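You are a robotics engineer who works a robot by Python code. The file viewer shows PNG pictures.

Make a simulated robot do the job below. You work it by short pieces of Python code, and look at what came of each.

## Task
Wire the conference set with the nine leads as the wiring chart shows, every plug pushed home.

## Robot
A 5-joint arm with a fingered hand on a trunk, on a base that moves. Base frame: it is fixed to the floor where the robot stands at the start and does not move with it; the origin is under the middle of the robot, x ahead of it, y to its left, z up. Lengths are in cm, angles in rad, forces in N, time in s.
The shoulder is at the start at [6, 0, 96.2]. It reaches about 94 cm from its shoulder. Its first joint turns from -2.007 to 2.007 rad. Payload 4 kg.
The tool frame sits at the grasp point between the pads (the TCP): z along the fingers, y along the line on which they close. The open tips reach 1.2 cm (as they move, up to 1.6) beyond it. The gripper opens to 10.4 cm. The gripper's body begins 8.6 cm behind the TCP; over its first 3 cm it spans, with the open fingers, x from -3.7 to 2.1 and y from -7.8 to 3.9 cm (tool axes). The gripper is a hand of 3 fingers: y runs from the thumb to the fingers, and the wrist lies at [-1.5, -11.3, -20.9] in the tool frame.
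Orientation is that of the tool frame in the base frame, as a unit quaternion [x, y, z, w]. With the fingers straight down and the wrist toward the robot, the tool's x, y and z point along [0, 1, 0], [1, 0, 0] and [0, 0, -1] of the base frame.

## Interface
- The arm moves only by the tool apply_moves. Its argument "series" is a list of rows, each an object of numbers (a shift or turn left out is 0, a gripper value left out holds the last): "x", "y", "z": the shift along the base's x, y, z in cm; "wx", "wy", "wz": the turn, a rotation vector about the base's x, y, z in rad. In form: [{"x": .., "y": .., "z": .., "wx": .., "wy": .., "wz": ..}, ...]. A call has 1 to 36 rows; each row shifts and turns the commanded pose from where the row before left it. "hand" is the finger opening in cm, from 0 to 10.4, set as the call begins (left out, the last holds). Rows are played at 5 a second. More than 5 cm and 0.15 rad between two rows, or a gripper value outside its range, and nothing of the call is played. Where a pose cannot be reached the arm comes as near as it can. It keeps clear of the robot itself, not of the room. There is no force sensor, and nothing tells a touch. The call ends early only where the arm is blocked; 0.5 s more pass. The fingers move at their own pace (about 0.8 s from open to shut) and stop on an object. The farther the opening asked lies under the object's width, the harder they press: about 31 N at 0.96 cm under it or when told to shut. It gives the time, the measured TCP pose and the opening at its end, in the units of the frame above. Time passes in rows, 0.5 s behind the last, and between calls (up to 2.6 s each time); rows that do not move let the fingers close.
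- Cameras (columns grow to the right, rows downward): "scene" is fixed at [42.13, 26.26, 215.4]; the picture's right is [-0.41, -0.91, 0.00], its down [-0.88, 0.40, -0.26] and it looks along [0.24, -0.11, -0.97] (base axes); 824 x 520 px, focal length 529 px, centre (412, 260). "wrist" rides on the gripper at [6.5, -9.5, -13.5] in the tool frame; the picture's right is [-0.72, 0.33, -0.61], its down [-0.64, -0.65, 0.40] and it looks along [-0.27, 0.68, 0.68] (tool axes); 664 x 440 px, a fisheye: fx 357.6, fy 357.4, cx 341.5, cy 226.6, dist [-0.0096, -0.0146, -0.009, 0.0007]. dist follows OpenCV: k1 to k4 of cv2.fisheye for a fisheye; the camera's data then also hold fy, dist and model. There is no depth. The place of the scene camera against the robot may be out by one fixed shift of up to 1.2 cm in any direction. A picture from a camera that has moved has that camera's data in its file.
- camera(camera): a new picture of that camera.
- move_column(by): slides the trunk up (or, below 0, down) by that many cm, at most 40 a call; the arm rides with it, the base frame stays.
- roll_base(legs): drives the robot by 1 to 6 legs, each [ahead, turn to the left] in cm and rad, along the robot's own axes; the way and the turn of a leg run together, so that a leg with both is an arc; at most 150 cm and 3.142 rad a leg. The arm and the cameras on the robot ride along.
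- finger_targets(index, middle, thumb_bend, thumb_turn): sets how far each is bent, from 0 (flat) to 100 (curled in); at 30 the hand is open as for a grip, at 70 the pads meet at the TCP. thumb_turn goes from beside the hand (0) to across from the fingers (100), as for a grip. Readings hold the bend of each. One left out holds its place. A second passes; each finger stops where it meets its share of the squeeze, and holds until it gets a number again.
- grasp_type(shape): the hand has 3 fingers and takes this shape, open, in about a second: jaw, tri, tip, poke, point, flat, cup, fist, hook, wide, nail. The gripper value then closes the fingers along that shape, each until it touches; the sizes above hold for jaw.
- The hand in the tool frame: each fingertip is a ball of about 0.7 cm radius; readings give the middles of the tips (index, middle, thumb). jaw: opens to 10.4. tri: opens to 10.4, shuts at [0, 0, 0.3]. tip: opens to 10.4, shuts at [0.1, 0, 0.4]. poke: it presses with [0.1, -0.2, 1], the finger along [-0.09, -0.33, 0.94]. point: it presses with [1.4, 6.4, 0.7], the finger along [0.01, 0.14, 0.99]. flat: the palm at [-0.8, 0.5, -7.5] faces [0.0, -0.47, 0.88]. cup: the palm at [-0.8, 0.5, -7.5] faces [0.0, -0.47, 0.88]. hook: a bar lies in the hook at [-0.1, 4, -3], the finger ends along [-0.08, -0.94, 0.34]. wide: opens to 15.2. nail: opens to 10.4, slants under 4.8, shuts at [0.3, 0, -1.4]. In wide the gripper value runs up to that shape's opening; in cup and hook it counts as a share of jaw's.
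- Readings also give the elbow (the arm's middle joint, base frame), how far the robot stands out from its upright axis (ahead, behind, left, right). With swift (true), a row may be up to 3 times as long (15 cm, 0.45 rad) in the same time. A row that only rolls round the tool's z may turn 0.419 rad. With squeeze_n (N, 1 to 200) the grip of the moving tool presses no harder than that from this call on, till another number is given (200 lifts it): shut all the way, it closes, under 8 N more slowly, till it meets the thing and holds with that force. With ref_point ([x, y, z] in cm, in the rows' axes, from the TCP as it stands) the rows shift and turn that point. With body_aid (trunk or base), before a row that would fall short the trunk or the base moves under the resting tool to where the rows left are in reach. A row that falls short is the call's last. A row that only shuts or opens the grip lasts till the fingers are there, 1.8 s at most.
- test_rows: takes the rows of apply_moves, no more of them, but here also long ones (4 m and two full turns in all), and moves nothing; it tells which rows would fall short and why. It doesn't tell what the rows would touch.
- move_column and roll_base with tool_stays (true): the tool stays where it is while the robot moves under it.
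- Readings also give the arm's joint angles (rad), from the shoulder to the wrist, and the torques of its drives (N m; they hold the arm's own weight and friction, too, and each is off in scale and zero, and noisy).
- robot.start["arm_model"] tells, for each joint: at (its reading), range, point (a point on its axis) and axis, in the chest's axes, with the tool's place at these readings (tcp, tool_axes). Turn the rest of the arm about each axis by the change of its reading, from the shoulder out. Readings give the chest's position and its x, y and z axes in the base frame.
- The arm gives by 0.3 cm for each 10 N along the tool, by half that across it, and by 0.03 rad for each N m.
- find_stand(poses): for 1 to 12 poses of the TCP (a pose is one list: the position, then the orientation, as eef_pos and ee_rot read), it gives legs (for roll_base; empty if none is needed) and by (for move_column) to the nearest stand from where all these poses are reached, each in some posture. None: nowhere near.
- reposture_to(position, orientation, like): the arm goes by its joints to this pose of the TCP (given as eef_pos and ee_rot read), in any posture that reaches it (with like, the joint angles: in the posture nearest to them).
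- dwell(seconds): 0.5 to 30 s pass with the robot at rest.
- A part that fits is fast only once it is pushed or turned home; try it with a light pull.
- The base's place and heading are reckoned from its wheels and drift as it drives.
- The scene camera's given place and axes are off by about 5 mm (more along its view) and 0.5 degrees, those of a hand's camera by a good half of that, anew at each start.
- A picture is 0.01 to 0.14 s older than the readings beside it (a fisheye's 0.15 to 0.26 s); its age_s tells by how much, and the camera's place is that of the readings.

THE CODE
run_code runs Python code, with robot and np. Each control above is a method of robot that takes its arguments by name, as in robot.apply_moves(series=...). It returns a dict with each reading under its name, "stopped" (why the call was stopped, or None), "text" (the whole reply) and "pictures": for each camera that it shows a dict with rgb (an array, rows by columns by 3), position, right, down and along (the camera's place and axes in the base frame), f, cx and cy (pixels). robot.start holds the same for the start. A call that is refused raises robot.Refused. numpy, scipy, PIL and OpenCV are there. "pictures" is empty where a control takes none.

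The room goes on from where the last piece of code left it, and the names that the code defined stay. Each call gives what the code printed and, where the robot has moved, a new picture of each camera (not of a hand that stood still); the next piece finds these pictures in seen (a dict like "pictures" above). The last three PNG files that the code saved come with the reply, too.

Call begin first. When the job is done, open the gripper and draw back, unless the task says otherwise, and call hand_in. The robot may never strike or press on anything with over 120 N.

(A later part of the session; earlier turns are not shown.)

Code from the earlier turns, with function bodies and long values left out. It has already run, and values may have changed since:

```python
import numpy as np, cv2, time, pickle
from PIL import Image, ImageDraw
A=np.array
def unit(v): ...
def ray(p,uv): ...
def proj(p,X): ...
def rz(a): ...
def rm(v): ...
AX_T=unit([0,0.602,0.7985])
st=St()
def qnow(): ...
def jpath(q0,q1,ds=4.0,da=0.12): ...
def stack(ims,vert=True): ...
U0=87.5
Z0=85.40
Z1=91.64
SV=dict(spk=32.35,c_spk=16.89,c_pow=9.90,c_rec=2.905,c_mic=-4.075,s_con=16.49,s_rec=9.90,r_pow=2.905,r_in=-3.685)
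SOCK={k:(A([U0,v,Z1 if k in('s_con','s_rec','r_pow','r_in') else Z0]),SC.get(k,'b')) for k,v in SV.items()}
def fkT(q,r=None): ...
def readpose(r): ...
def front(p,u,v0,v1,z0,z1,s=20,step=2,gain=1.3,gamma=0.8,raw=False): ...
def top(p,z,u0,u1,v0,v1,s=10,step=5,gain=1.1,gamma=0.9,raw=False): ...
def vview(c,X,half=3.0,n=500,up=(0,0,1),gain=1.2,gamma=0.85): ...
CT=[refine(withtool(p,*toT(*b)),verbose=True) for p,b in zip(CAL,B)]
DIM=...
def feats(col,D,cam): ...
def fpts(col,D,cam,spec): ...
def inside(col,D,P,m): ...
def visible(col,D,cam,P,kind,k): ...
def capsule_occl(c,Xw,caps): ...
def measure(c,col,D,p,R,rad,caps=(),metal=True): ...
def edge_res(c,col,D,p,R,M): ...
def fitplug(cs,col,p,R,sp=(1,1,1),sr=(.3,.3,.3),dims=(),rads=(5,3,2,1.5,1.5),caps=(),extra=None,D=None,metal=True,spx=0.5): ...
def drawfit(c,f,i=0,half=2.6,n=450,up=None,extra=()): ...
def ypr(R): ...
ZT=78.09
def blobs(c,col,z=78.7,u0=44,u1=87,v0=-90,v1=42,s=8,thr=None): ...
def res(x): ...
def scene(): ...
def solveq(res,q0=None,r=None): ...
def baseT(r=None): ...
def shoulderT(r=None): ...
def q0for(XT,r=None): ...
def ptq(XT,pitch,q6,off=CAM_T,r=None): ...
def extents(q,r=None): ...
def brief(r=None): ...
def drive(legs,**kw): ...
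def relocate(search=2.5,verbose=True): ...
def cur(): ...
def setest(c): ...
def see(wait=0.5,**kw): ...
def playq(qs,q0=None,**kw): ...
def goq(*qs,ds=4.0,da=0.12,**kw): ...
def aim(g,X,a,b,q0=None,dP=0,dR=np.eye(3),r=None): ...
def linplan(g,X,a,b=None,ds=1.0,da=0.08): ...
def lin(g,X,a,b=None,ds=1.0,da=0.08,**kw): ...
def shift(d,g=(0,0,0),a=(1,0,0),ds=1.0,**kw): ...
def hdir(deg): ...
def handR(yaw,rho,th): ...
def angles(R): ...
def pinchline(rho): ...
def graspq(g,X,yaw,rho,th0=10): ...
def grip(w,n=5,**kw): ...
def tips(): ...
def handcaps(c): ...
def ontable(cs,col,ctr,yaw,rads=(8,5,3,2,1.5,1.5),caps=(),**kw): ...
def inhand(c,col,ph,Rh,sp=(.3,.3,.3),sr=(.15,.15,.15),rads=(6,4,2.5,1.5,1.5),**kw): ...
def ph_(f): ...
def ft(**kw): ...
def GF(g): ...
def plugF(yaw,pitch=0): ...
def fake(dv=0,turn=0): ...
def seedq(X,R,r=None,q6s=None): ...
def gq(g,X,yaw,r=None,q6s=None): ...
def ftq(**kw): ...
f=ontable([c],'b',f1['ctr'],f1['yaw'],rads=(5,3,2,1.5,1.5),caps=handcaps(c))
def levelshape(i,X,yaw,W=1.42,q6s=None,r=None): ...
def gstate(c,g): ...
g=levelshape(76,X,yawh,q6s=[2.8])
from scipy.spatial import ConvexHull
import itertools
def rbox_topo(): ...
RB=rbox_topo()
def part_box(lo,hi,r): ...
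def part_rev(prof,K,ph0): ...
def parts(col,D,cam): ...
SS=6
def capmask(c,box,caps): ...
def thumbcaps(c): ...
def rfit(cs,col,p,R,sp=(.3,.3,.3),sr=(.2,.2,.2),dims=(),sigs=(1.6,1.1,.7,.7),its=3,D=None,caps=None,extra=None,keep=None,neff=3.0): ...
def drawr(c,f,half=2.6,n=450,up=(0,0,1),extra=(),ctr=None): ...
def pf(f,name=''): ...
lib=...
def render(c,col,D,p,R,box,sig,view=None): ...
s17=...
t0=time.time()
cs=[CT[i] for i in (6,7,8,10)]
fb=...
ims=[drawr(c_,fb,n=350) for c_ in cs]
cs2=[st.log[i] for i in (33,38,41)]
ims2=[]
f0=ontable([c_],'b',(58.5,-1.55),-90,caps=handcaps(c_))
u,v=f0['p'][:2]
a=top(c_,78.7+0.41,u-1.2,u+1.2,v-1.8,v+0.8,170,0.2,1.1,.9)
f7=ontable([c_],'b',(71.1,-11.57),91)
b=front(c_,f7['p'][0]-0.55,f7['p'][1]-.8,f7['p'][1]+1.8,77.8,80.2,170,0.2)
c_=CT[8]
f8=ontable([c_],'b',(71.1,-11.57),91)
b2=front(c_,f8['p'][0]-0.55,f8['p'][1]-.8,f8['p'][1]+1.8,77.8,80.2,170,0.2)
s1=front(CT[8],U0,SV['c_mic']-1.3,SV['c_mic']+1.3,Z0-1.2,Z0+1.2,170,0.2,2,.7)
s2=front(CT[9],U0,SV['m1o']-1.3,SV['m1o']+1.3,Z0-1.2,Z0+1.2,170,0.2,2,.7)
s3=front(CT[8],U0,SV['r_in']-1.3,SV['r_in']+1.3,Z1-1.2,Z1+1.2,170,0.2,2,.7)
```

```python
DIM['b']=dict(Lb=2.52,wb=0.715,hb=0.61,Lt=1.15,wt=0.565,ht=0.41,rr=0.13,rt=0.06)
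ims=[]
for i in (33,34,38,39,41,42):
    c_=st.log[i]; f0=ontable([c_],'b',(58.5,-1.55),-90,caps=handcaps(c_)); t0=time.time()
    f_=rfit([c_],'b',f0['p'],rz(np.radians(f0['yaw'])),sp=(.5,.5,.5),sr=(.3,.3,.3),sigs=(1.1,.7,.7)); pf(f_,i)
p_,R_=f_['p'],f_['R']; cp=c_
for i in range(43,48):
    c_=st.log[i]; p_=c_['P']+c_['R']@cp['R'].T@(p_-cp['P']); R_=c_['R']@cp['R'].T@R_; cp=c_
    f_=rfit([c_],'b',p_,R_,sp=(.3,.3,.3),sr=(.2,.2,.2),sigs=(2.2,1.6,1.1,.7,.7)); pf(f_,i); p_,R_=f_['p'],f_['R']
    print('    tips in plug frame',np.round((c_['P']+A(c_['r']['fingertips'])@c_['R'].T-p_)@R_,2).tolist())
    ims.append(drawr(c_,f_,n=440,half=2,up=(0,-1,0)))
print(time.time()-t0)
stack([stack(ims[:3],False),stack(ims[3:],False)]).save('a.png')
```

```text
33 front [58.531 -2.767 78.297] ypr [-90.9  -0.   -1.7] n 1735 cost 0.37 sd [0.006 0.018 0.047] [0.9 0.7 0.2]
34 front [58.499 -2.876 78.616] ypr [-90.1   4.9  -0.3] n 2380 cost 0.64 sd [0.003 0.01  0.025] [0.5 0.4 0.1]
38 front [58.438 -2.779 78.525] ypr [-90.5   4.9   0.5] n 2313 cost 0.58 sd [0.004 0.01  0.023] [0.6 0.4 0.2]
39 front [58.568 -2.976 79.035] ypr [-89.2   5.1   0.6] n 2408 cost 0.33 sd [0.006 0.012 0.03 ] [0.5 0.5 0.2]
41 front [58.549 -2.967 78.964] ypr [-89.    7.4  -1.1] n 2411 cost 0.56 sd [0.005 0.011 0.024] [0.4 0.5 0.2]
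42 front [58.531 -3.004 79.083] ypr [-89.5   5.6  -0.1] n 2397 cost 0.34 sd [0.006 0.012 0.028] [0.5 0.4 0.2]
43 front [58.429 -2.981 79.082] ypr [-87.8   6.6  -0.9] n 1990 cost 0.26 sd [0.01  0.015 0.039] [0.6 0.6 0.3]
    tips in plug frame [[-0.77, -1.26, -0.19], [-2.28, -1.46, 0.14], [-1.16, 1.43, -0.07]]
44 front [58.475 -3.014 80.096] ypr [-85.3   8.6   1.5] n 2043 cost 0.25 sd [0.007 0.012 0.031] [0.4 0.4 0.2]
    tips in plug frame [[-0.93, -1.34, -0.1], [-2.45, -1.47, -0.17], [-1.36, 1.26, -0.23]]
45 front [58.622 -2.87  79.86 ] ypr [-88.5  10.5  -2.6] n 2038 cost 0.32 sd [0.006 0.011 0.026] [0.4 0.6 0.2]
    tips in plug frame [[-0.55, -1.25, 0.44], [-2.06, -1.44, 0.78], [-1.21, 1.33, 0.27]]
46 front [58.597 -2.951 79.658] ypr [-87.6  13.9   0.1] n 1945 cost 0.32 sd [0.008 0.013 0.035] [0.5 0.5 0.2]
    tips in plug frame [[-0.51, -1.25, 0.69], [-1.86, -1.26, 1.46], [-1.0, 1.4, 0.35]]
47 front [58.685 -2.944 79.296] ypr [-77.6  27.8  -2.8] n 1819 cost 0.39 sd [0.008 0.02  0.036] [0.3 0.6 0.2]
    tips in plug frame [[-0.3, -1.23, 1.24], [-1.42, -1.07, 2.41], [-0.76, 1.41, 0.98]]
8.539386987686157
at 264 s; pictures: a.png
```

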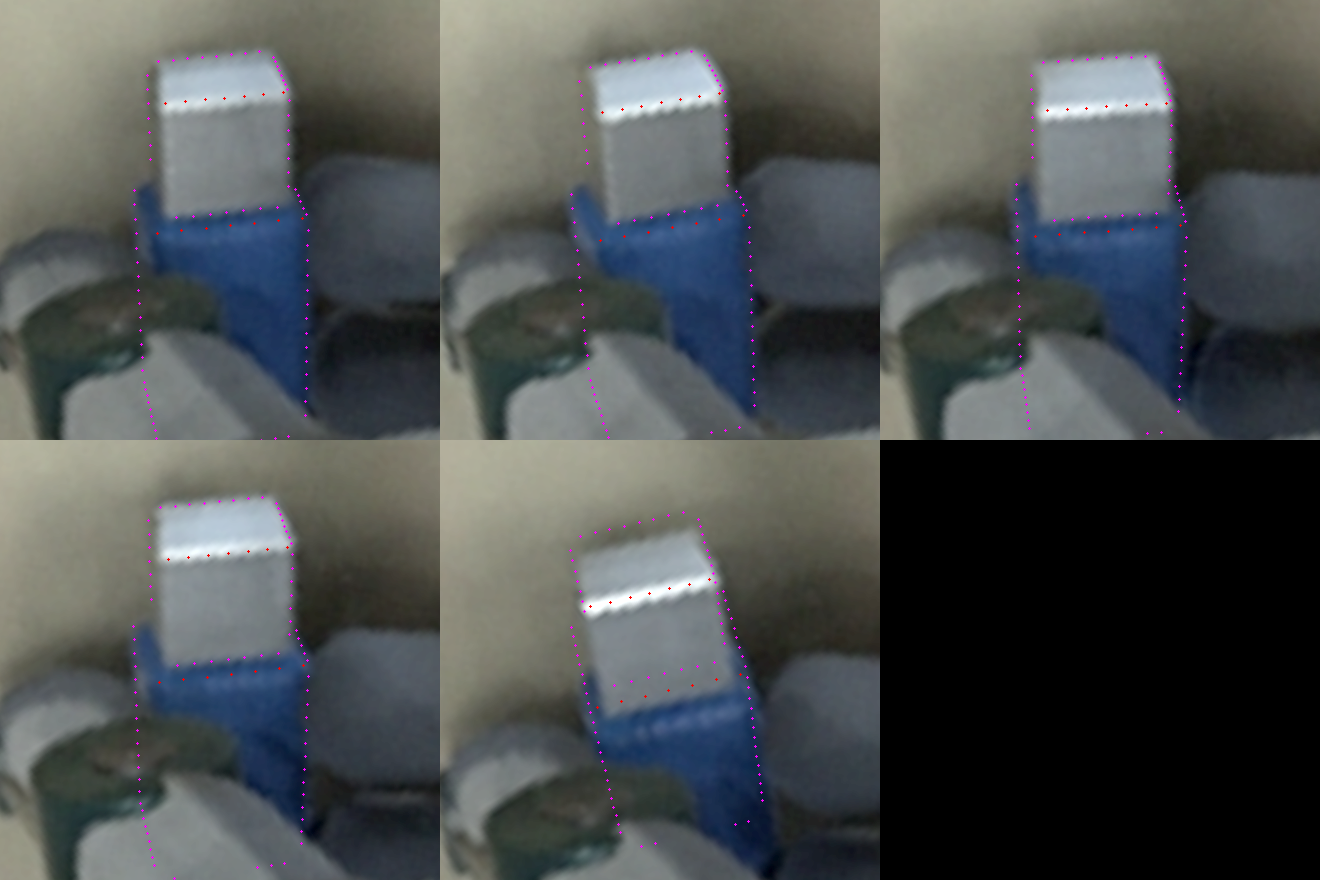

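```python
lib = r'''
def pitchq(q): return q[1]+q[3]+q[5]
def swingplan(g,Xs,q1,ds=2.0,da=0.1,q0=None):
    """tool point g along the polyline Xs (from where it is), pitch and wrist roll blended to those of q1"""
    g=A(g,float)
    if q0 is None: q=qnow(); P,R=cur(); dP=P+R@g-(fkT(q)[0]+fkT(q)[1]@g)
    else: q=q0; dP=np.zeros(3); P,R=fkT(q)
    W=A([P+R@g]+[A(x,float) for x in Xs]); s=np.r_[0,np.cumsum(np.linalg.norm(np.diff(W,axis=0),axis=1)+1e-6)]
    a0=A([pitchq(q),q[6]]); a1=A([pitchq(q1),q1[6]]); n=int(max(1,np.ceil(s[-1]/ds),np.ceil(np.linalg.norm(a1-a0)/da))); qs=[]
    for k in range(1,n+1):
        X=A([np.interp(s[-1]*k/n,s,W[:,i]) for i in range(3)]); a=a0+(a1-a0)*k/n
        qn,e=solveq(lambda x,P,Q:np.r_[P+dP+Q@g-X,20*(pitchq(x)-a[0]),20*(x[6]-a[1])],q)
        if e>0.05: raise RuntimeError('unreachable step %d/%d err %.2f q %s'%(k,n,e,qn))
        qs+=jpath(q,qn,4.0,0.13); q=qn
    return qs
def planinfo(qs):
    E=A([extents(x) for x in qs]); return 'rows %d zmin %.1f umax %.1f vmax %.1f'%(len(qs),E[:,0].min(),E[:,1].max(),E[:,2].max())
def swing(g,Xs,q1,ds=2.0,da=0.1,**kw): return playq(swingplan(g,Xs,q1,ds,da),**kw)
def carry(f,c0,c1):
    """pose of a held plug in picture c1, had it not moved in the hand since c0"""
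    return c1['P']+c1['R']@c0['R'].T@(f['p']-c0['P']),c1['R']@c0['R'].T@f['R']
def track(f,c,col='b',depth=0.03,sr=(.1,.1,.1),sigs=(1.1,.7,.7),edge=True,**kw):
    p,R=carry(f,f['c'],c); w=unit(p-c['position']); d0=(p-c['position'])@w
    ex=lambda p_,R_:[((p_-c['position'])@w-d0)/depth]
    if edge:
        e=fitplug([c],col,p,R,sp=(.4,.4,.4),sr=(.05,.05,.12),caps=handcaps(c),rads=(6,4,2.5,1.5),extra=ex); p,R=e['p'],e['R']
    h=rfit([c],col,p,R,sp=(.3,.3,.3),sr=sr,sigs=sigs,extra=lambda p_,R_:[ex(p_,R_)[0]*10],**kw); return held(h,c)
def held(h,c):
    h['c']=c; h['ph']=c['R'].T@(h['p']-c['P']); h['Rh']=c['R'].T@h['R']; h['tiph']=h['ph']+h['Rh'][:,0]*h['D']['Lt']; h.pop('VW',None); return h
def ph_(h):
    Rh=h['Rh']; T=(A(h['c']['r']['fingertips'])-h['ph'])@Rh
    print('  held: tip',h['tiph'],'axis',Rh[:,0],'theta %.1f side %.1f'%(np.degrees(np.arctan2(AX_T@Rh[:,0],-AX_T@Rh[:,2])),-np.degrees(np.arcsin(AX_T@Rh[:,1]))),'ypr',np.round(ypr(h['R']),1),'cost %.2f'%h['med'],'I,M,T',np.round(T,2).tolist())
'''
open('lib18.py','w').write(lib); exec(lib)
# tip height from the table views
hs=[]
for i in (34,38,39,41,42):
    c_=st.log[i]; f0=ontable([c_],'b',(58.5,-1.55),-90,caps=handcaps(c_))
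    f_=rfit([c_],'b',f0['p'],rz(np.radians(f0['yaw'])),sp=(.5,.5,.002),sr=(.003,.003,.3),sigs=(.7,.7),dims=('ht','Lt','wt')); print(i,f_['p']-f0['p'],{k:round(float(f_['D'][k]),3) for k in('ht','Lt','wt')})
h=held(rfit([st.log[42]],'b',f0['p'],rz(np.radians(f0['yaw'])),sp=(.5,.5,.002),sr=(.3,.3,.3),sigs=(.7,.7)),st.log[42]); ph_(h)
for i in range(43,48): h=track(h,st.log[i]); ph_(h)
```

```text
34 [-0.008 -0.031  0.   ] {'ht': 0.433, 'Lt': 1.131, 'wt': 0.537}
38 [-0.006 -0.03   0.   ] {'ht': 0.41, 'Lt': 1.108, 'wt': 0.536}
39 [ 0.02  -0.032  0.   ] {'ht': 0.461, 'Lt': 1.131, 'wt': 0.577}
41 [ 0.01  -0.032  0.   ] {'ht': 0.461, 'Lt': 1.124, 'wt': 0.579}
42 [ 0.006 -0.043  0.   ] {'ht': 0.469, 'Lt': 1.132, 'wt': 0.595}
  held: tip [ 2.12  -1.969 -0.071] axis [ 0.985 -0.105 -0.135] theta -10.6 side 21.1 ypr [-89.9   5.3   2.1] cost 0.37 I,M,T [[-0.41, -1.35, 0.38], [-2.05, -1.54, 0.56], [-0.82, 2.16, 0.54]]
  held: tip [ 2.096 -1.981 -0.232] axis [ 0.952 -0.192 -0.238] theta -18.8 side 18.3 ypr [-86.8  12.7  -0.4] cost 0.27 I,M,T [[-0.58, -1.18, 0.27], [-2.05, -1.35, 0.75], [-0.92, 1.52, 0.38]]
  held: tip [ 2.096 -1.952 -0.2  ] axis [ 0.962 -0.201 -0.185] theta -16.7 side 20.7 ypr [-85.4   9.9   2.3] cost 0.26 I,M,T [[-0.67, -1.24, 0.38], [-2.18, -1.37, 0.34], [-1.1, 1.37, 0.22]]
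  held: tip [ 2.017 -2.104 -0.214] axis [ 0.948 -0.173 -0.267] theta -19.4 side 17.3 ypr [-88.3  14.   -1.6] cost 0.33 I,M,T [[-0.37, -1.2, 0.73], [-1.86, -1.38, 1.17], [-1.04, 1.37, 0.56]]
  held: tip [ 2.142 -2.1   -0.166] axis [ 0.947 -0.184 -0.262] theta -19.7 side 18.1 ypr [-87.6  13.9  -0.7] cost 0.34 I,M,T [[-0.44, -1.23, 0.77], [-1.78, -1.25, 1.54], [-0.93, 1.42, 0.47]]
  held: tip [ 1.949 -2.333 -0.068] axis [ 0.942 -0.294 -0.163] theta -18.7 side 16.5 ypr [-79.8  10.4  -1.3] cost 0.32 I,M,T [[-0.48, -1.25, 0.78], [-1.89, -1.1, 1.55], [-0.9, 1.38, 0.34]]
at 264 s; pictures: none, as the robot has not moved
```

```python
DIM['b']=dict(Lb=2.52,wb=0.715,hb=0.61,Lt=1.13,wt=0.58,ht=0.46,rr=0.13,rt=0.08)
lib = r'''
def pshape(i,side,theta,W=1.42,pad=0.25,mo=4):
    """grip frame with a given lean; the plug's side lies against the index tip"""
    s,t=np.radians([side,theta]); y=pinchline(37-side); x=A([1.,0,0]); z=np.cross(x,y)
    d=x*np.cos(t)+z*np.sin(t); z=np.cross(d,y); I=fI(i)
    return dict(d=d,y=y,z=z,g=I-y*(W+1.4-pad)/2,i=i,m=i+mo,side=side,theta=theta)
'''
open('lib19.py','w').write(lib); exec(lib)
g2=gshape(76.5,80.5); print(g2)
X=A([62,0,ZT+3.0]); q1,e,pit=gq(g2,X,12); print(q1,e,pit)
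for y_ in (0,5,10,15,20): print(y_,gq(g2,X,y_)[2])
qs=swingplan(g['g'],[A([58.6,-1.4,ZT+3.5]),X+A([0,0,.5])],q1,ds=1,da=0.1); print(planinfo(qs))
ft(middle=86); c=see(); h=track(h,c); ph_(h); ims=[drawr(c,h,up=h['R'][:,0])]
playq(swingplan(g['g'],[A([58.6,-1.4,ZT+3.5]),X+A([0,0,.5])],q1,ds=1,da=0.1)); c=see(verbose=True); h=track(h,c); ph_(h); ims.append(drawr(c,h,up=h['R'][:,0]))
stack(ims,False).save('a.png')
```

```text
{'tb': 53.34537087420505, 'd': array([0.801, 0.176, 0.572]), 'y': array([ 0.109,  0.897, -0.429]), 'z': array([-0.588,  0.406,  0.699]), 'g': array([-0.378, -1.965, -0.599]), 'along': np.float64(0.6091256873634987), 'span': np.float64(1.8756322391013116), 'theta': np.float64(35.02272404270407), 'side': np.float64(11.398888668912287)}
[1.894 0.279 0.    2.231 0.    0.222 1.2  ] 0.0006794209443672372 -14.397335893681648
0 3.889205423170736
5 -6.417008275547569
10 -12.551094037595462
15 -16.741749697877403
20 -19.846859776361672
rows 19 zmin 78.0 umax 65.9 vmax 4.0
{'middle': 86} -> [79.0, 84.0, 57.0, 100.0] [[0.53, -0.94, -1.21], [-0.83, -1.37, -2.41], [-0.21, -3.26, 0.47]]
  held: tip [ 2.022 -2.254 -0.075] axis [ 0.947 -0.263 -0.186] theta -18.0 side 6.6 ypr [-81.9  11.1 -12.1] cost 0.38 I,M,T [[-0.42, -1.48, 0.8], [-1.41, -1.51, 2.52], [-0.82, 1.44, 0.64]]
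rings ['c_rec'] dP [0.027 0.196 0.076] dR(mrad) [-0.2 -1.4  2.7] rms px 0.02
  held: tip [ 2.019 -2.226 -0.02 ] axis [ 0.965 -0.224 -0.135] theta -14.1 side 6.2 ypr [14.9 34.6 -6.3] cost 0.52 I,M,T [[-0.41, -1.53, 0.92], [-1.54, -1.56, 2.4], [-0.86, 1.41, 0.58]]
at 270 s; pictures: scene, wrist, a.png
```

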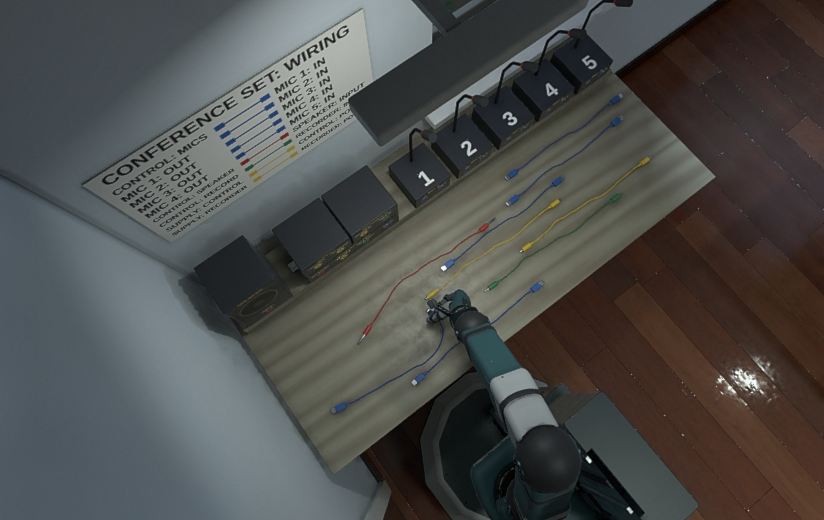

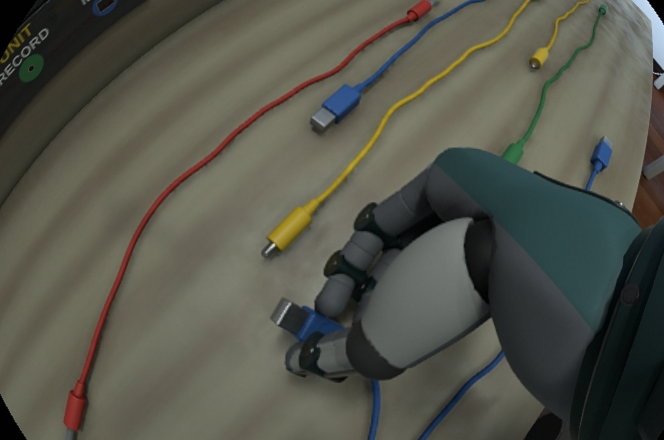

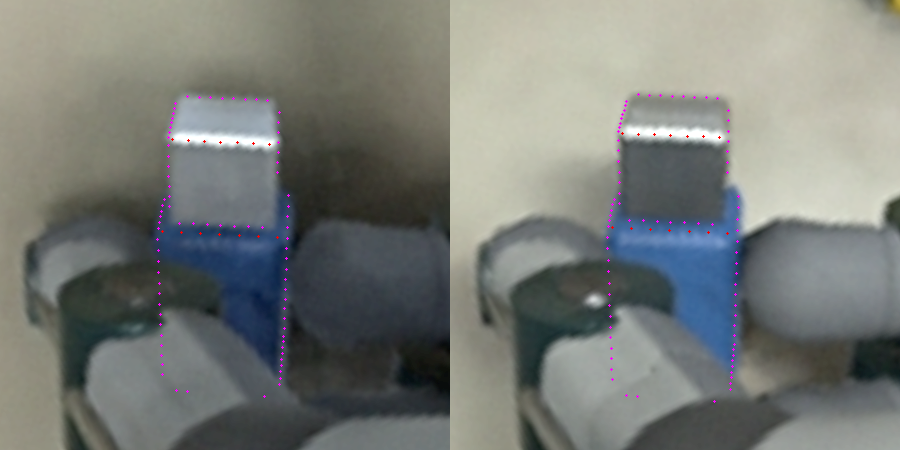

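```python
gp=(tips()[0]+tips()[2])/2
P,R=cur(); X=P+R@gp; print(X)
for z in (2.0,1.6,1.3):
    lin(gp,[X[0],X[1],ZT+z],g2['y'],ds=0.5); c=see(); h=track(h,c); ph_(h); print(z,(c['P']+c['R']@gp)[2]-ZT,st.r['joint torques'][1::2])
ims=[drawr(c,h,up=h['R'][:,0])]
ft(thumb_bend=46); c=see(); ims.append(vview(c,h['p'],3,450,h['R'][:,0])[0])
shift([0,0,4],g=gp,a=g2['y'],ds=1.5); c=see()
stack(ims+[top(c,78.7,50,70,-10,10,22,2)],False).save('a.png')
```

```text
[62.437  0.584 82.464]
  held: tip [ 2.066 -2.184  0.066] axis [ 0.98  -0.189 -0.069] theta -9.8 side 5.9 ypr [14.4 30.1 -6.2] cost 0.61 I,M,T [[-0.52, -1.41, 0.87], [-1.75, -1.57, 2.28], [-0.92, 1.41, 0.54]]
2.0 2.183712437264674 [-8.04, -3.73, -0.77]
  held: tip [ 2.033 -1.998  0.259] axis [ 0.993 -0.023  0.118] theta 4.7 side 9.6 ypr [10.  16.2 -1. ] cost 0.75 I,M,T [[-0.7, -1.33, 0.88], [-2.13, -1.54, 1.88], [-0.88, 1.53, 0.27]]
1.6 1.4355533446554034 [-7.59, -3.26, -0.67]
  held: tip [ 1.541 -1.65   0.655] axis [0.776 0.244 0.582] theta 38.0 side 7.4 ypr [  9.  -17.2  -3.5] cost 0.96 I,M,T [[-0.42, -1.53, 0.0], [-2.75, -1.68, 0.69], [-0.68, 1.37, -0.22]]
1.3 1.4369752654006192 [-7.13, -2.9, -0.65]
{'thumb_bend': 46} -> [79.0, 86.0, 39.0, 100.0] [[0.53, -1.11, -1.2], [-1.02, -1.27, -3.13], [0.04, -4.88, 0.26]]
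at 277 s; pictures: scene, wrist, a.png
```

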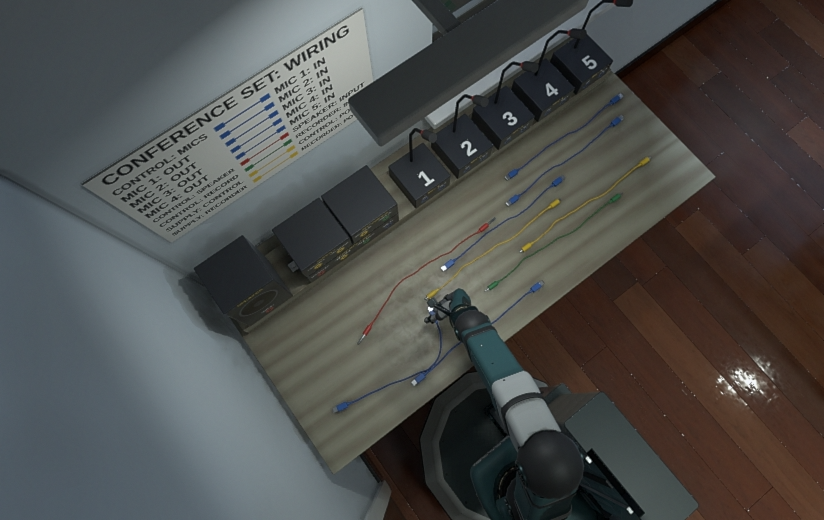

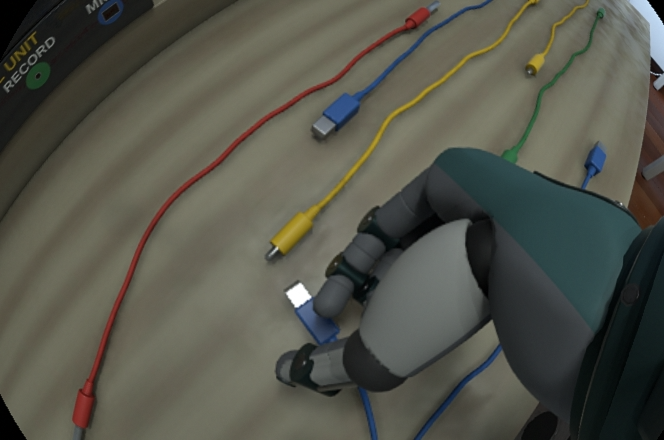

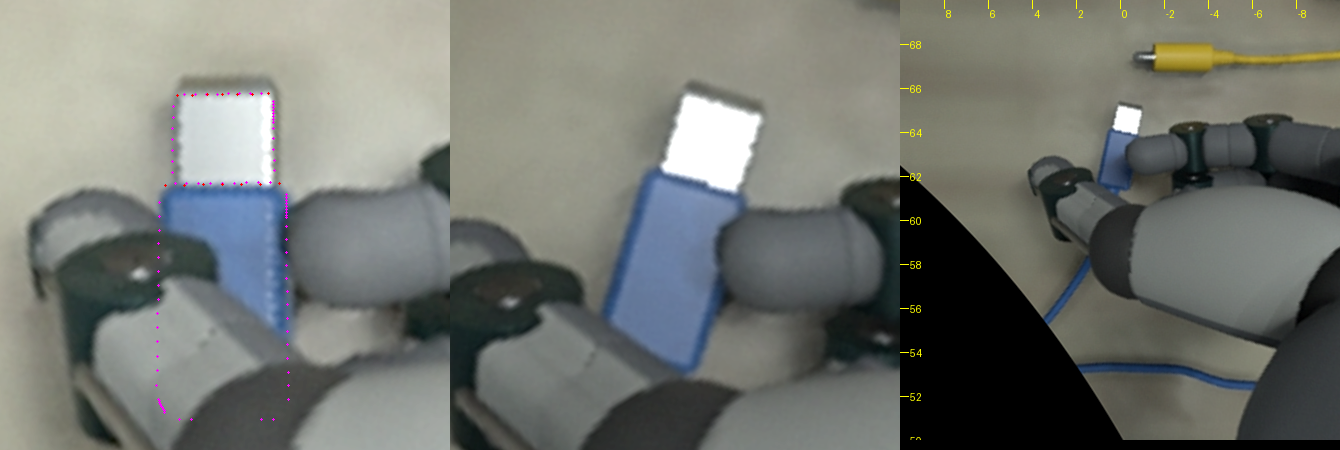

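```python
lib = r'''
def leanq(gs,X,r=None,q0=None,back=False):
    """joints with the grip level (its z straight down); the heading follows"""
    if q0 is None:
        d=A(X)[:2]-shoulderT(r)[:2]; yaw=np.degrees(np.arctan2(d[1],d[0])+np.arctan2(AX_T@gs['y'],AX_T@gs['d']))+180*back
        q0=seedq(A(X,float),plugF(yaw)@GF(gs).T,r)
    q,e=aim(gs['g'],X,gs['z'],[0,0,-1],q0,r=r); d=fkT(q,r)[1]@gs['d']
    return q,e,np.degrees(np.arctan2(d[1],d[0]))
'''
open('lib20.py','w').write(lib); exec(lib)
ftq(index=76,middle=100,thumb_bend=53); ft(middle=100)
for i,side,th in [(76,16,35),(76,16,45),(74.5,22,45)]:
    gs=pshape(i,side,th); ftq(index=i)
    X=A([81,2,ZT+4]); q1,e,yaw=leanq(gs,X); print(i,side,th,q1,e,yaw)
    swing(gs['g'],[X],q1,ds=3)
    for z in (1.8,1.4,1.1,0.8,0.6):
        lin(gs['g'],[81,2,ZT+z],gs['z'],[0,0,-1],ds=1.0); c=see(); P,R=c['P'],c['R']
        print('   ',z,'got %.2f'%((P+R@gs['g'])[2]-ZT),'tips',np.round((P+tips()@R.T)[:,2]-ZT,2),st.r['joint torques'][1::2])
        if (P+R@gs['g'])[2]-ZT>z+0.17: break
    shift([0,0,3],g=gs['g'],a=gs['z'],ds=2)
```

```text
{'middle': 100} -> [76.0, 99.0, 55.0, 100.0] [[0.46, -0.66, -0.61], [-1.0, -0.88, -5.64], [-0.04, -2.98, 0.27]]
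76 16 35 [1.78  0.592 0.    1.771 0.    0.114 1.196] 1.7319479184152442e-14 15.369360498943081
    1.8 got 1.91 tips [1.97 5.11 1.7 ] [-12.46, -4.65, -1.05]
    1.4 got 1.41 tips [1.47 4.65 1.21] [-12.32, -4.58, -1.09]
    1.1 got 1.09 tips [1.16 4.32 0.8 ] [-12.34, -4.63, -1.07]
    0.8 got 1.07 tips [1.13 4.28 0.81] [-9.07, -2.07, 0.18]
76 16 45 [ 1.779  0.584  0.     1.894  0.    -0.16   1.302] 9.549337320891027e-08 10.917259736376772
    1.8 got 1.79 tips [1.83 4.25 1.58] [-12.02, -4.22, -1.18]
    1.4 got 1.42 tips [1.47 3.9  1.21] [-11.93, -4.17, -1.17]
    1.1 got 1.14 tips [1.18 3.57 0.89] [-11.88, -3.85, -1.0]
    0.8 got 0.97 tips [1.02 3.43 0.67] [-9.02, -2.48, -0.34]
74.5 22 45 [ 1.778  0.576  0.     1.912  0.    -0.202  1.212] 9.549336432712607e-08 18.636792655685085
    1.8 got 1.94 tips [1.9  4.75 1.68] [-11.88, -4.26, -1.2]
    1.4 got 1.38 tips [1.35 4.2  1.13] [-11.92, -4.13, -1.2]
    1.1 got 1.15 tips [1.11 3.93 0.8 ] [-10.8, -3.69, -0.76]
    0.8 got 1.14 tips [1.1  3.9  0.81] [-8.1, -2.45, -0.08]
at 303 s; pictures: scene, wrist
```

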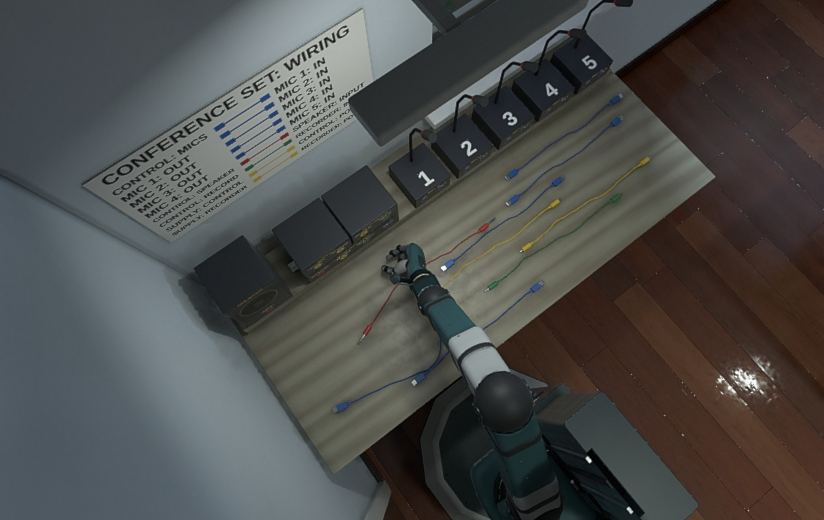

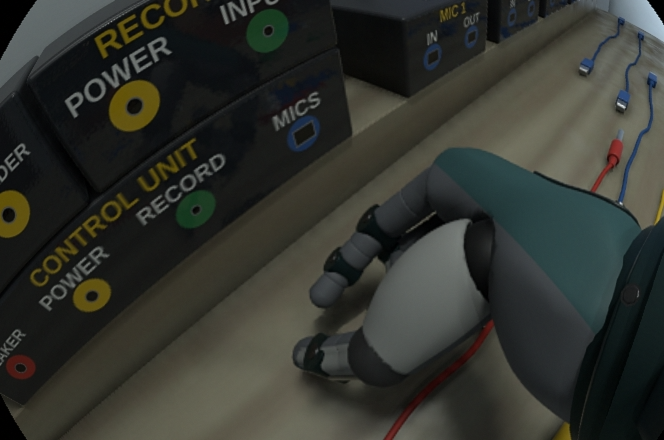

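```python
lib = r'''
def pshape(i,theta,W=1.42,pad=0.2):
    """two-finger grip frame on the true pinch line, leaning by theta"""
    from scipy.optimize import brentq
    I=fI(i); tb=brentq(lambda b:np.linalg.norm(I-fT(b))-(W+1.4-pad),20,66); T=fT(tb); y=unit(I-T)
    z0=unit(AX_T-y*(AX_T@y)); x0=np.cross(y,z0); t=np.radians(theta); d=x0*np.cos(t)+z0*np.sin(t)
    return dict(d=d,y=y,z=np.cross(d,y),g=(I+T)/2,i=i,tb=tb,theta=theta,side=np.degrees(np.arcsin(AX_T@y)))
'''
open('lib21.py','w').write(lib); exec(lib)
for i,th in [(76,35),(76,45),(75,45),(77,35)]:
    gs=pshape(i,th); ftq(index=i)
    X=A([80,2,ZT+4]); q1,e,yaw=leanq(gs,X); print(i,th,'side %.1f'%gs['side'],'tb %.1f'%gs['tb'],q1,e,yaw)
    swing(gs['g'],[X],q1,ds=3)
    for z in (1.6,1.2,0.9,0.6):
        lin(gs['g'],[80,2,ZT+z],gs['z'],[0,0,-1],ds=1.0); c=see(); P,R=c['P'],c['R']
        print('   ',z,'got %.2f'%((P+R@gs['g'])[2]-ZT),'tips',np.round((P+tips()@R.T)[:,2]-ZT,2),st.r['joint torques'][1::2])
        if z<1.5 and (P+R@gs['g'])[2]-ZT>z+0.17: break
    shift([0,0,3],g=gs['g'],a=gs['z'],ds=2)
```

```text
76 35 side 18.0 tb 53.5 [1.78  0.564 0.    1.842 0.    0.058 1.379] 9.548933199710063e-08 18.31115463916416
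    1.6 got 1.78 tips [1.82 4.56 1.94] [-11.93, -4.48, -1.07]
    1.2 got 1.13 tips [1.17 3.93 1.3 ] [-12.2, -4.39, -1.08]
    0.9 got 1.04 tips [1.08 3.77 1.21] [-10.6, -3.33, -0.54]
    0.6 got 0.97 tips [1.03 3.81 1.12] [-6.48, -0.11, 0.86]
76 45 side 18.0 tb 53.5 [ 1.778  0.569  0.     1.954  0.    -0.215  1.495] 9.548799972947108e-08 13.587417255578583
    1.6 got 1.56 tips [1.6  3.44 1.72] [-11.68, -4.01, -1.19]
    1.2 got 1.47 tips [1.53 3.46 1.62] [-7.88, -1.17, 0.36]
75 45 side 22.2 tb 54.6 [ 1.778  0.566  0.     1.966  0.    -0.247  1.447] 9.548800861125528e-08 18.92996569995276
    1.6 got 1.69 tips [1.75 3.6  1.9 ] [-11.61, -4.0, -1.2]
    1.2 got 1.34 tips [1.4  3.3  1.53] [-9.4, -2.44, -0.3]
    0.9 got 1.22 tips [1.29 3.16 1.41] [-6.06, -0.63, 0.7]
77 35 side 13.4 tb 52.7 [1.777 0.571 0.    1.831 0.    0.091 1.462] 9.548799972947108e-08 11.552141713272611
    1.6 got 1.70 tips [1.76 3.84 1.82] [-11.8, -4.36, -1.02]
    1.2 got 1.52 tips [1.59 3.78 1.63] [-7.86, -1.79, 0.12]
at 328 s; pictures: scene, wrist
```

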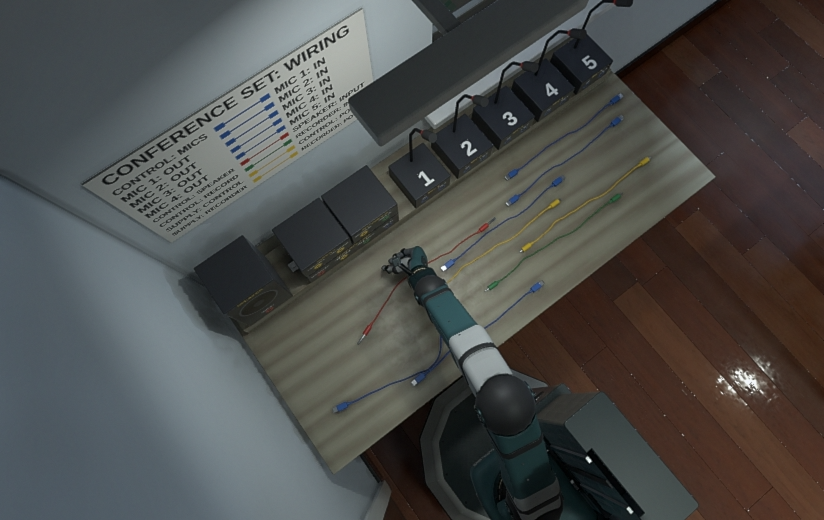

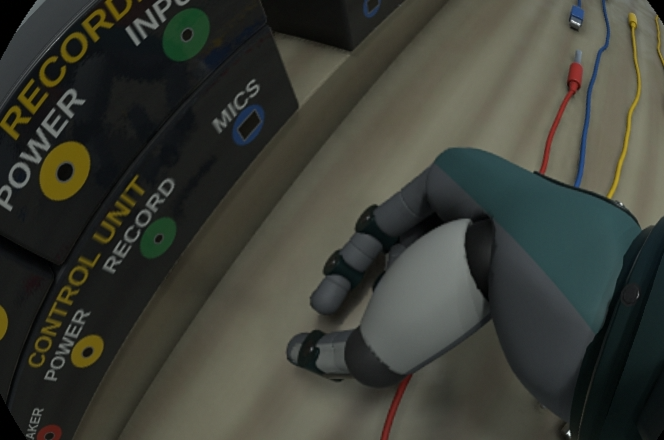

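```python
shift([-8,-4,8],g=gs['g'],a=gs['z'],ds=3)
r=drive([[8,0]]); c=relocate(); brief()
gs=pshape(76,33); ftq(index=76,thumb_bend=44)
X=A([62.8,-0.5,ZT+5]); q1,e,yaw=leanq(gs,X); print(q1,e,yaw)
swing(gs['g'],[X],q1,ds=3); c=see(verbose=True)
f=ontable([c],'b',(62.8,0.2),-8,caps=handcaps(c)); pf(f); drawr(c,f,half=3.5,up=(1,0,0)).save('a.png')
print('insertion heading at m1i',leanq(gs,SOCK['m1i'][0]-A([1.2,0,0])))
```

```text
relocate 10 rings: shift [-0.065 -0.17 ] turn deg 0.23 dz 0.04 rms 0.06
t 330.9 T [72.153  4.384 89.148] q [1.881 0.248 2.058 0.185 1.459] grip 0.96 base [17.492 10.743] 90.9 chest z 96.18 stopped None
[ 1.935  0.247  0.     2.32   0.    -0.073  1.386] 5.899611381249212 9.326040169985964
Traceback (most recent call last):
  File "code55", line 6, in <module>
    swing(gs['g'],[X],q1,ds=3); c=see(verbose=True)
    ~~~~~^^^^^^^^^^^^^^^^^^^^^
RuntimeError: unreachable step 2/5 err 0.66 q [1.935 0.234 0.    2.176 0.    0.082 1.432]
at 332 s; pictures: scene, wrist
```

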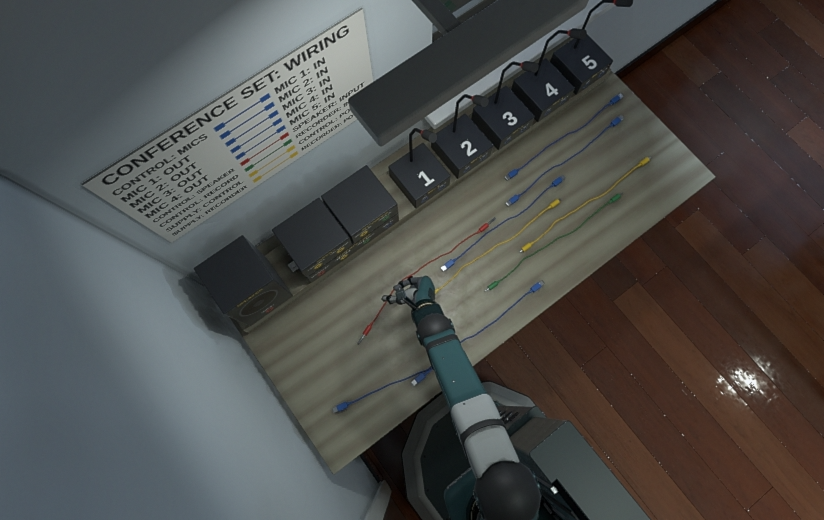

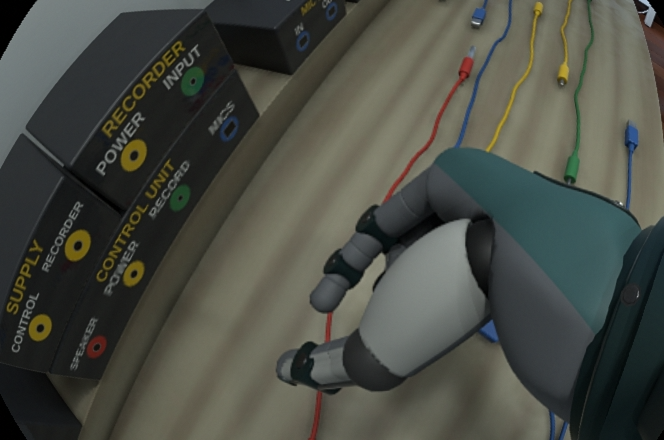

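```python
Sc=scene(); b,h_=baseT()
I=top(Sc,0,-10,75,-30,60,9,5,1.4,.7); J=top(Sc,12,-10,75,-30,60,9,5,1.4,.7)
d=ImageDraw.Draw(I)
for rad in (28.6,32.6): d.ellipse([(60-b[1]-rad)*9,(75-b[0]-rad)*9,(60-b[1]+rad)*9,(75-b[0]+rad)*9],outline=(255,0,0))
stack([I,J],False).save('a.png')
```

```text
at 332 s; pictures: a.png
```

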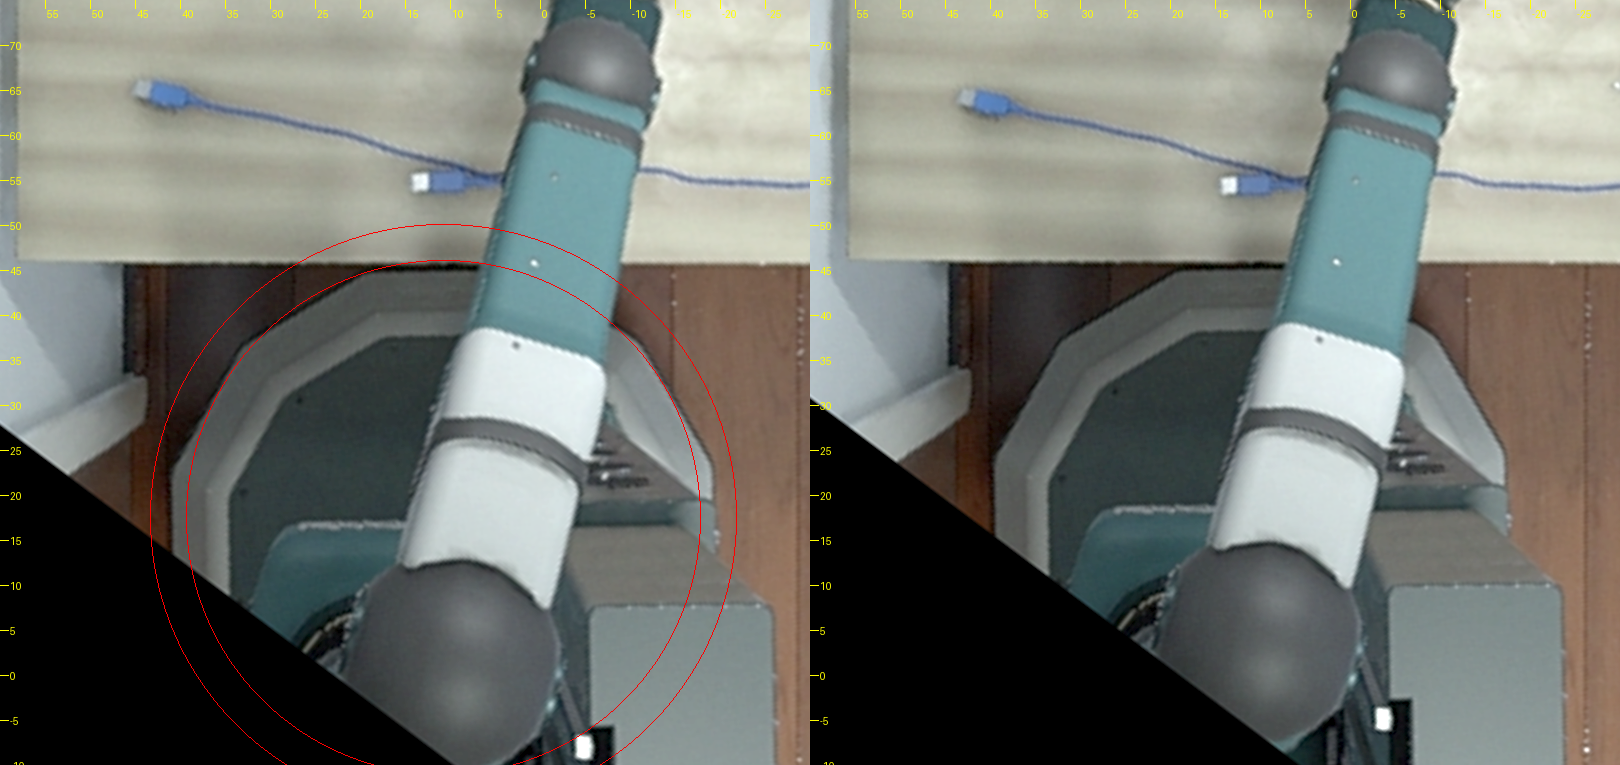

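```python
def turn_base(deg):
    a=np.radians(deg)
    q=qnow(); q[0]+=a/2; goq(q); drive([[0,a]]); q=qnow(); q[0]+=a/2; goq(q)
shift([-4,0,6],g=gs['g'],a=gs['z'],ds=3)
turn_base(-18); c=relocate(); brief()
X=A([62.8,-0.5,ZT+5]); q1,e,yaw=leanq(gs,X); print(q1,e,yaw)
swing(gs['g'],[X],q1,ds=3); c=see(verbose=True)
f=ontable([c],'b',(62.8,0.2),-8,caps=handcaps(c)); pf(f); drawr(c,f,half=3.5,up=(1,0,0)).save('a.png')
print('insertion heading at m1i',leanq(gs,SOCK['m1i'][0]-A([1.2,0,0])))
```

```text
relocate 10 rings: shift [0.007 0.101] turn deg -0.29 dz 0.04 rms 0.04
t 337.4 T [69.879  3.981 95.089] q [1.592 0.047 2.117 0.328 1.457] grip 2.26 base [17.445 11.338] 72.7 chest z 96.18 stopped None
[ 1.764  0.203  0.     2.382  0.    -0.09   1.351] 2.842170943040401e-14 2.6364431938101425
rings ['c_rec', 'c_mic', 'r_in', 'm1i'] dP [ 0.07  -0.029  0.128] dR(mrad) [ 2.5 -1.7 -0.6] rms px 0.03
 front [64.035 -0.189 78.696] ypr [-11.6  -0.    0.1] n 22 cost 0.08 sd [0.015 0.019 0.02 ] [1.1 1.1 0.9]
insertion heading at m1i (array([1.796, 0.819, 0.   , 1.254, 0.   , 0.421, 1.351]), np.float64(2.842170943040401e-14), np.float64(0.8119818879283944))
at 340 s; pictures: scene, wrist, a.png
```

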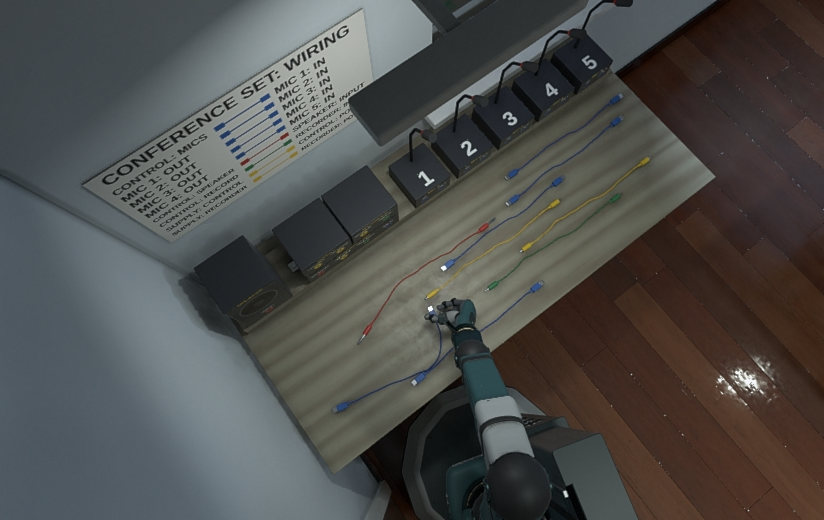

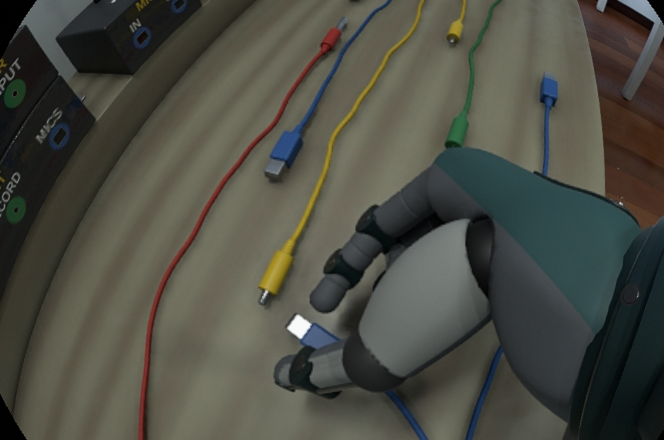

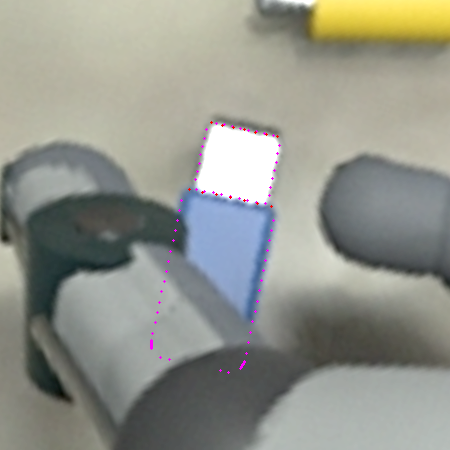

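```python
lib = r'''
def handyaw(gs,R=None):
    d=(cur()[1] if R is None else R)@gs['d']; return np.degrees(np.arctan2(d[1],d[0]))
def level_to(gs,X,ds=1.0,**kw): return lin(gs['g'],X,gs['z'],[0,0,-1],ds=ds,**kw)
def tipsT(c): return c['P']+A(c['r']['fingertips'])@c['R'].T
def tipsrel(c,f): return np.round((tipsT(c)[[0,2]]-f['p'])@f['R'],2).tolist()
'''
open('lib22.py','w').write(lib); exec(lib)
gs=pshape(76,30)
X=f['p']-f['R'][:,0]*1.0-f['R'][:,1]*0.55; X[2]=ZT+2.0
level_to(gs,X); c=see(); X[2]=ZT+0.85; level_to(gs,X,0.5); c=see()
f=ontable([c],'b',f['ctr'],f['yaw'],rads=(4,2,1.5),caps=handcaps(c)); pf(f); print(handyaw(gs),tipsrel(c,f),st.r['joint torques'][1::2]); ims=[drawr(c,f,half=3,up=(1,0,0),n=350)]
for k in range(3):
    X=X+hdir(handyaw(gs)+90)*0.5; level_to(gs,X,0.5); c=see()
    f=ontable([c],'b',f['ctr']+hdir(90)*0.35*(k>0),f['yaw']+3*(k>0),rads=(8,5,3,2,1.5),caps=handcaps(c)); pf(f); print(handyaw(gs),tipsrel(c,f),st.r['joint torques'][1::2]); ims.append(drawr(c,f,half=3,up=(1,0,0),n=350))
stack(ims,False).save('a.png')
```

```text
front [64.05  -0.199 78.7  ] ypr [-11.9  -0.3   0. ] n 34 cost 0.19 sd [0.015 0.015 0.02 ] [1.1 1.1 0.5]
5.236483988566898 [[-0.9, -1.95, 0.45], [-1.87, 1.57, 0.84]] [-6.22, -2.8, -0.61]
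 front [64.101 -0.23  78.691] ypr [-12.    0.9   2.3] n 50 cost 0.15 sd [0.011 0.007 0.02 ] [0.6 1.  0.4]
5.338350187032823 [[-0.92, -1.6, 0.59], [-1.9, 1.93, 0.88]] [-4.79, -0.76, 0.32]
 front [64.109  0.216 78.693] ypr [-8.   0.7  1.4] n 54 cost 0.11 sd [0.01  0.007 0.019] [0.5 0.9 0.4]
6.267872562390333 [[-1.09, -1.39, 0.52], [-1.88, 2.19, 0.85]] [-3.89, 0.04, 0.63]
 front [64.177  0.811 78.687] ypr [-3.8  1.3  0.7] n 54 cost 0.12 sd [0.01  0.007 0.019] [0.5 0.9 0.4]
6.892085929347324 [[-1.22, -1.38, 0.46], [-1.79, 2.23, 0.82]] [-1.9, 1.81, 1.66]
at 347 s; pictures: scene, wrist, a.png
```

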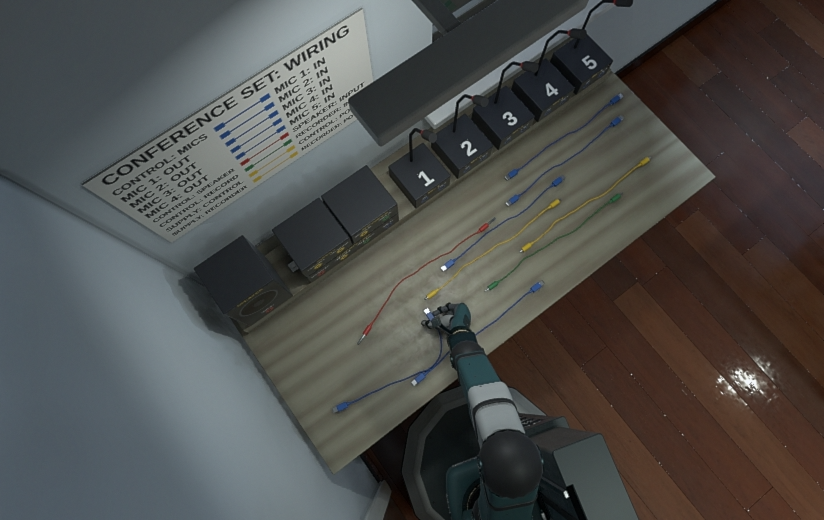

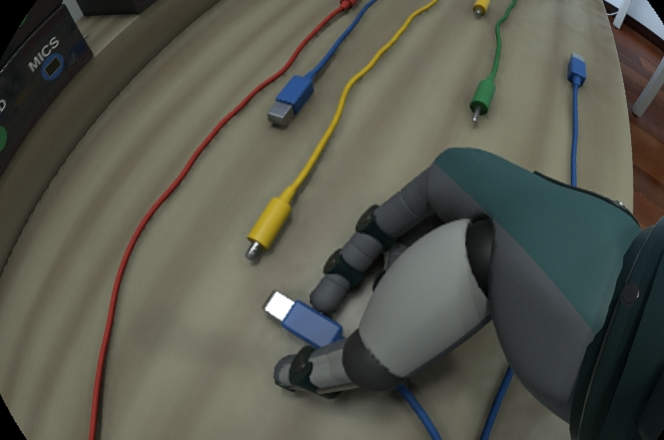

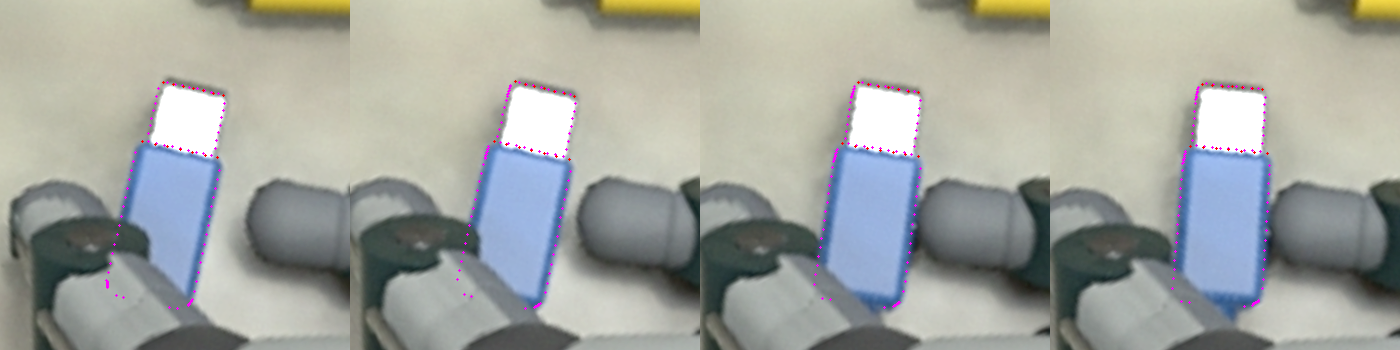

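```python
print(st.r['bend'],tips(),tipsT(c)[:,2]-ZT,(c['P']+c['R']@gs['g'])[2]-ZT, c['R']@gs['z'], c.get('dx'))
for k in range(3):
    shift([0,0,0.4],g=gs['g'],a=gs['z']); c=see(); print(st.r['bend'],tips()[1],tipsT(c)[:,2]-ZT,(c['P']+c['R']@gs['g'])[2]-ZT,c['R']@gs['z'],st.r['joint torques'][1::2],readpose(st.r)[0]-c['P'])
```

```text
[76.0, 96.0, 48.0, 99.0] [[ 0.47 -0.63 -0.62]
 [-1.08 -0.42 -5.23]
 [ 0.02 -4.17  0.26]] [1.009 3.535 1.403] 0.9219178800101844 [ 0.003 -0.009 -1.   ] [ 0.008 -0.006  0.028 -0.    -0.001 -0.   ]
[76.0, 96.0, 48.0, 99.0] [-1.08 -0.42 -5.23] [1.081 3.585 1.514] 1.007154699154725 [ 0.003  0.002 -1.   ] [-4.87, -1.12, 0.13] [-0.022  0.008 -0.078]
[76.0, 96.0, 48.0, 99.0] [-1.04 -0.29 -5.22] [1.262 3.723 1.718] 1.1963616664525887 [ 0.003  0.008 -1.   ] [-7.33, -3.33, -1.03] [-0.027  0.017 -0.116]
[76.0, 96.0, 48.0, 99.0] [-1.04 -0.29 -5.22] [1.682 4.139 2.142] 1.6176441738742255 [ 0.003  0.01  -1.   ] [-7.32, -3.32, -1.02] [-0.006 -0.015 -0.1  ]
at 350 s; pictures: scene, wrist
```

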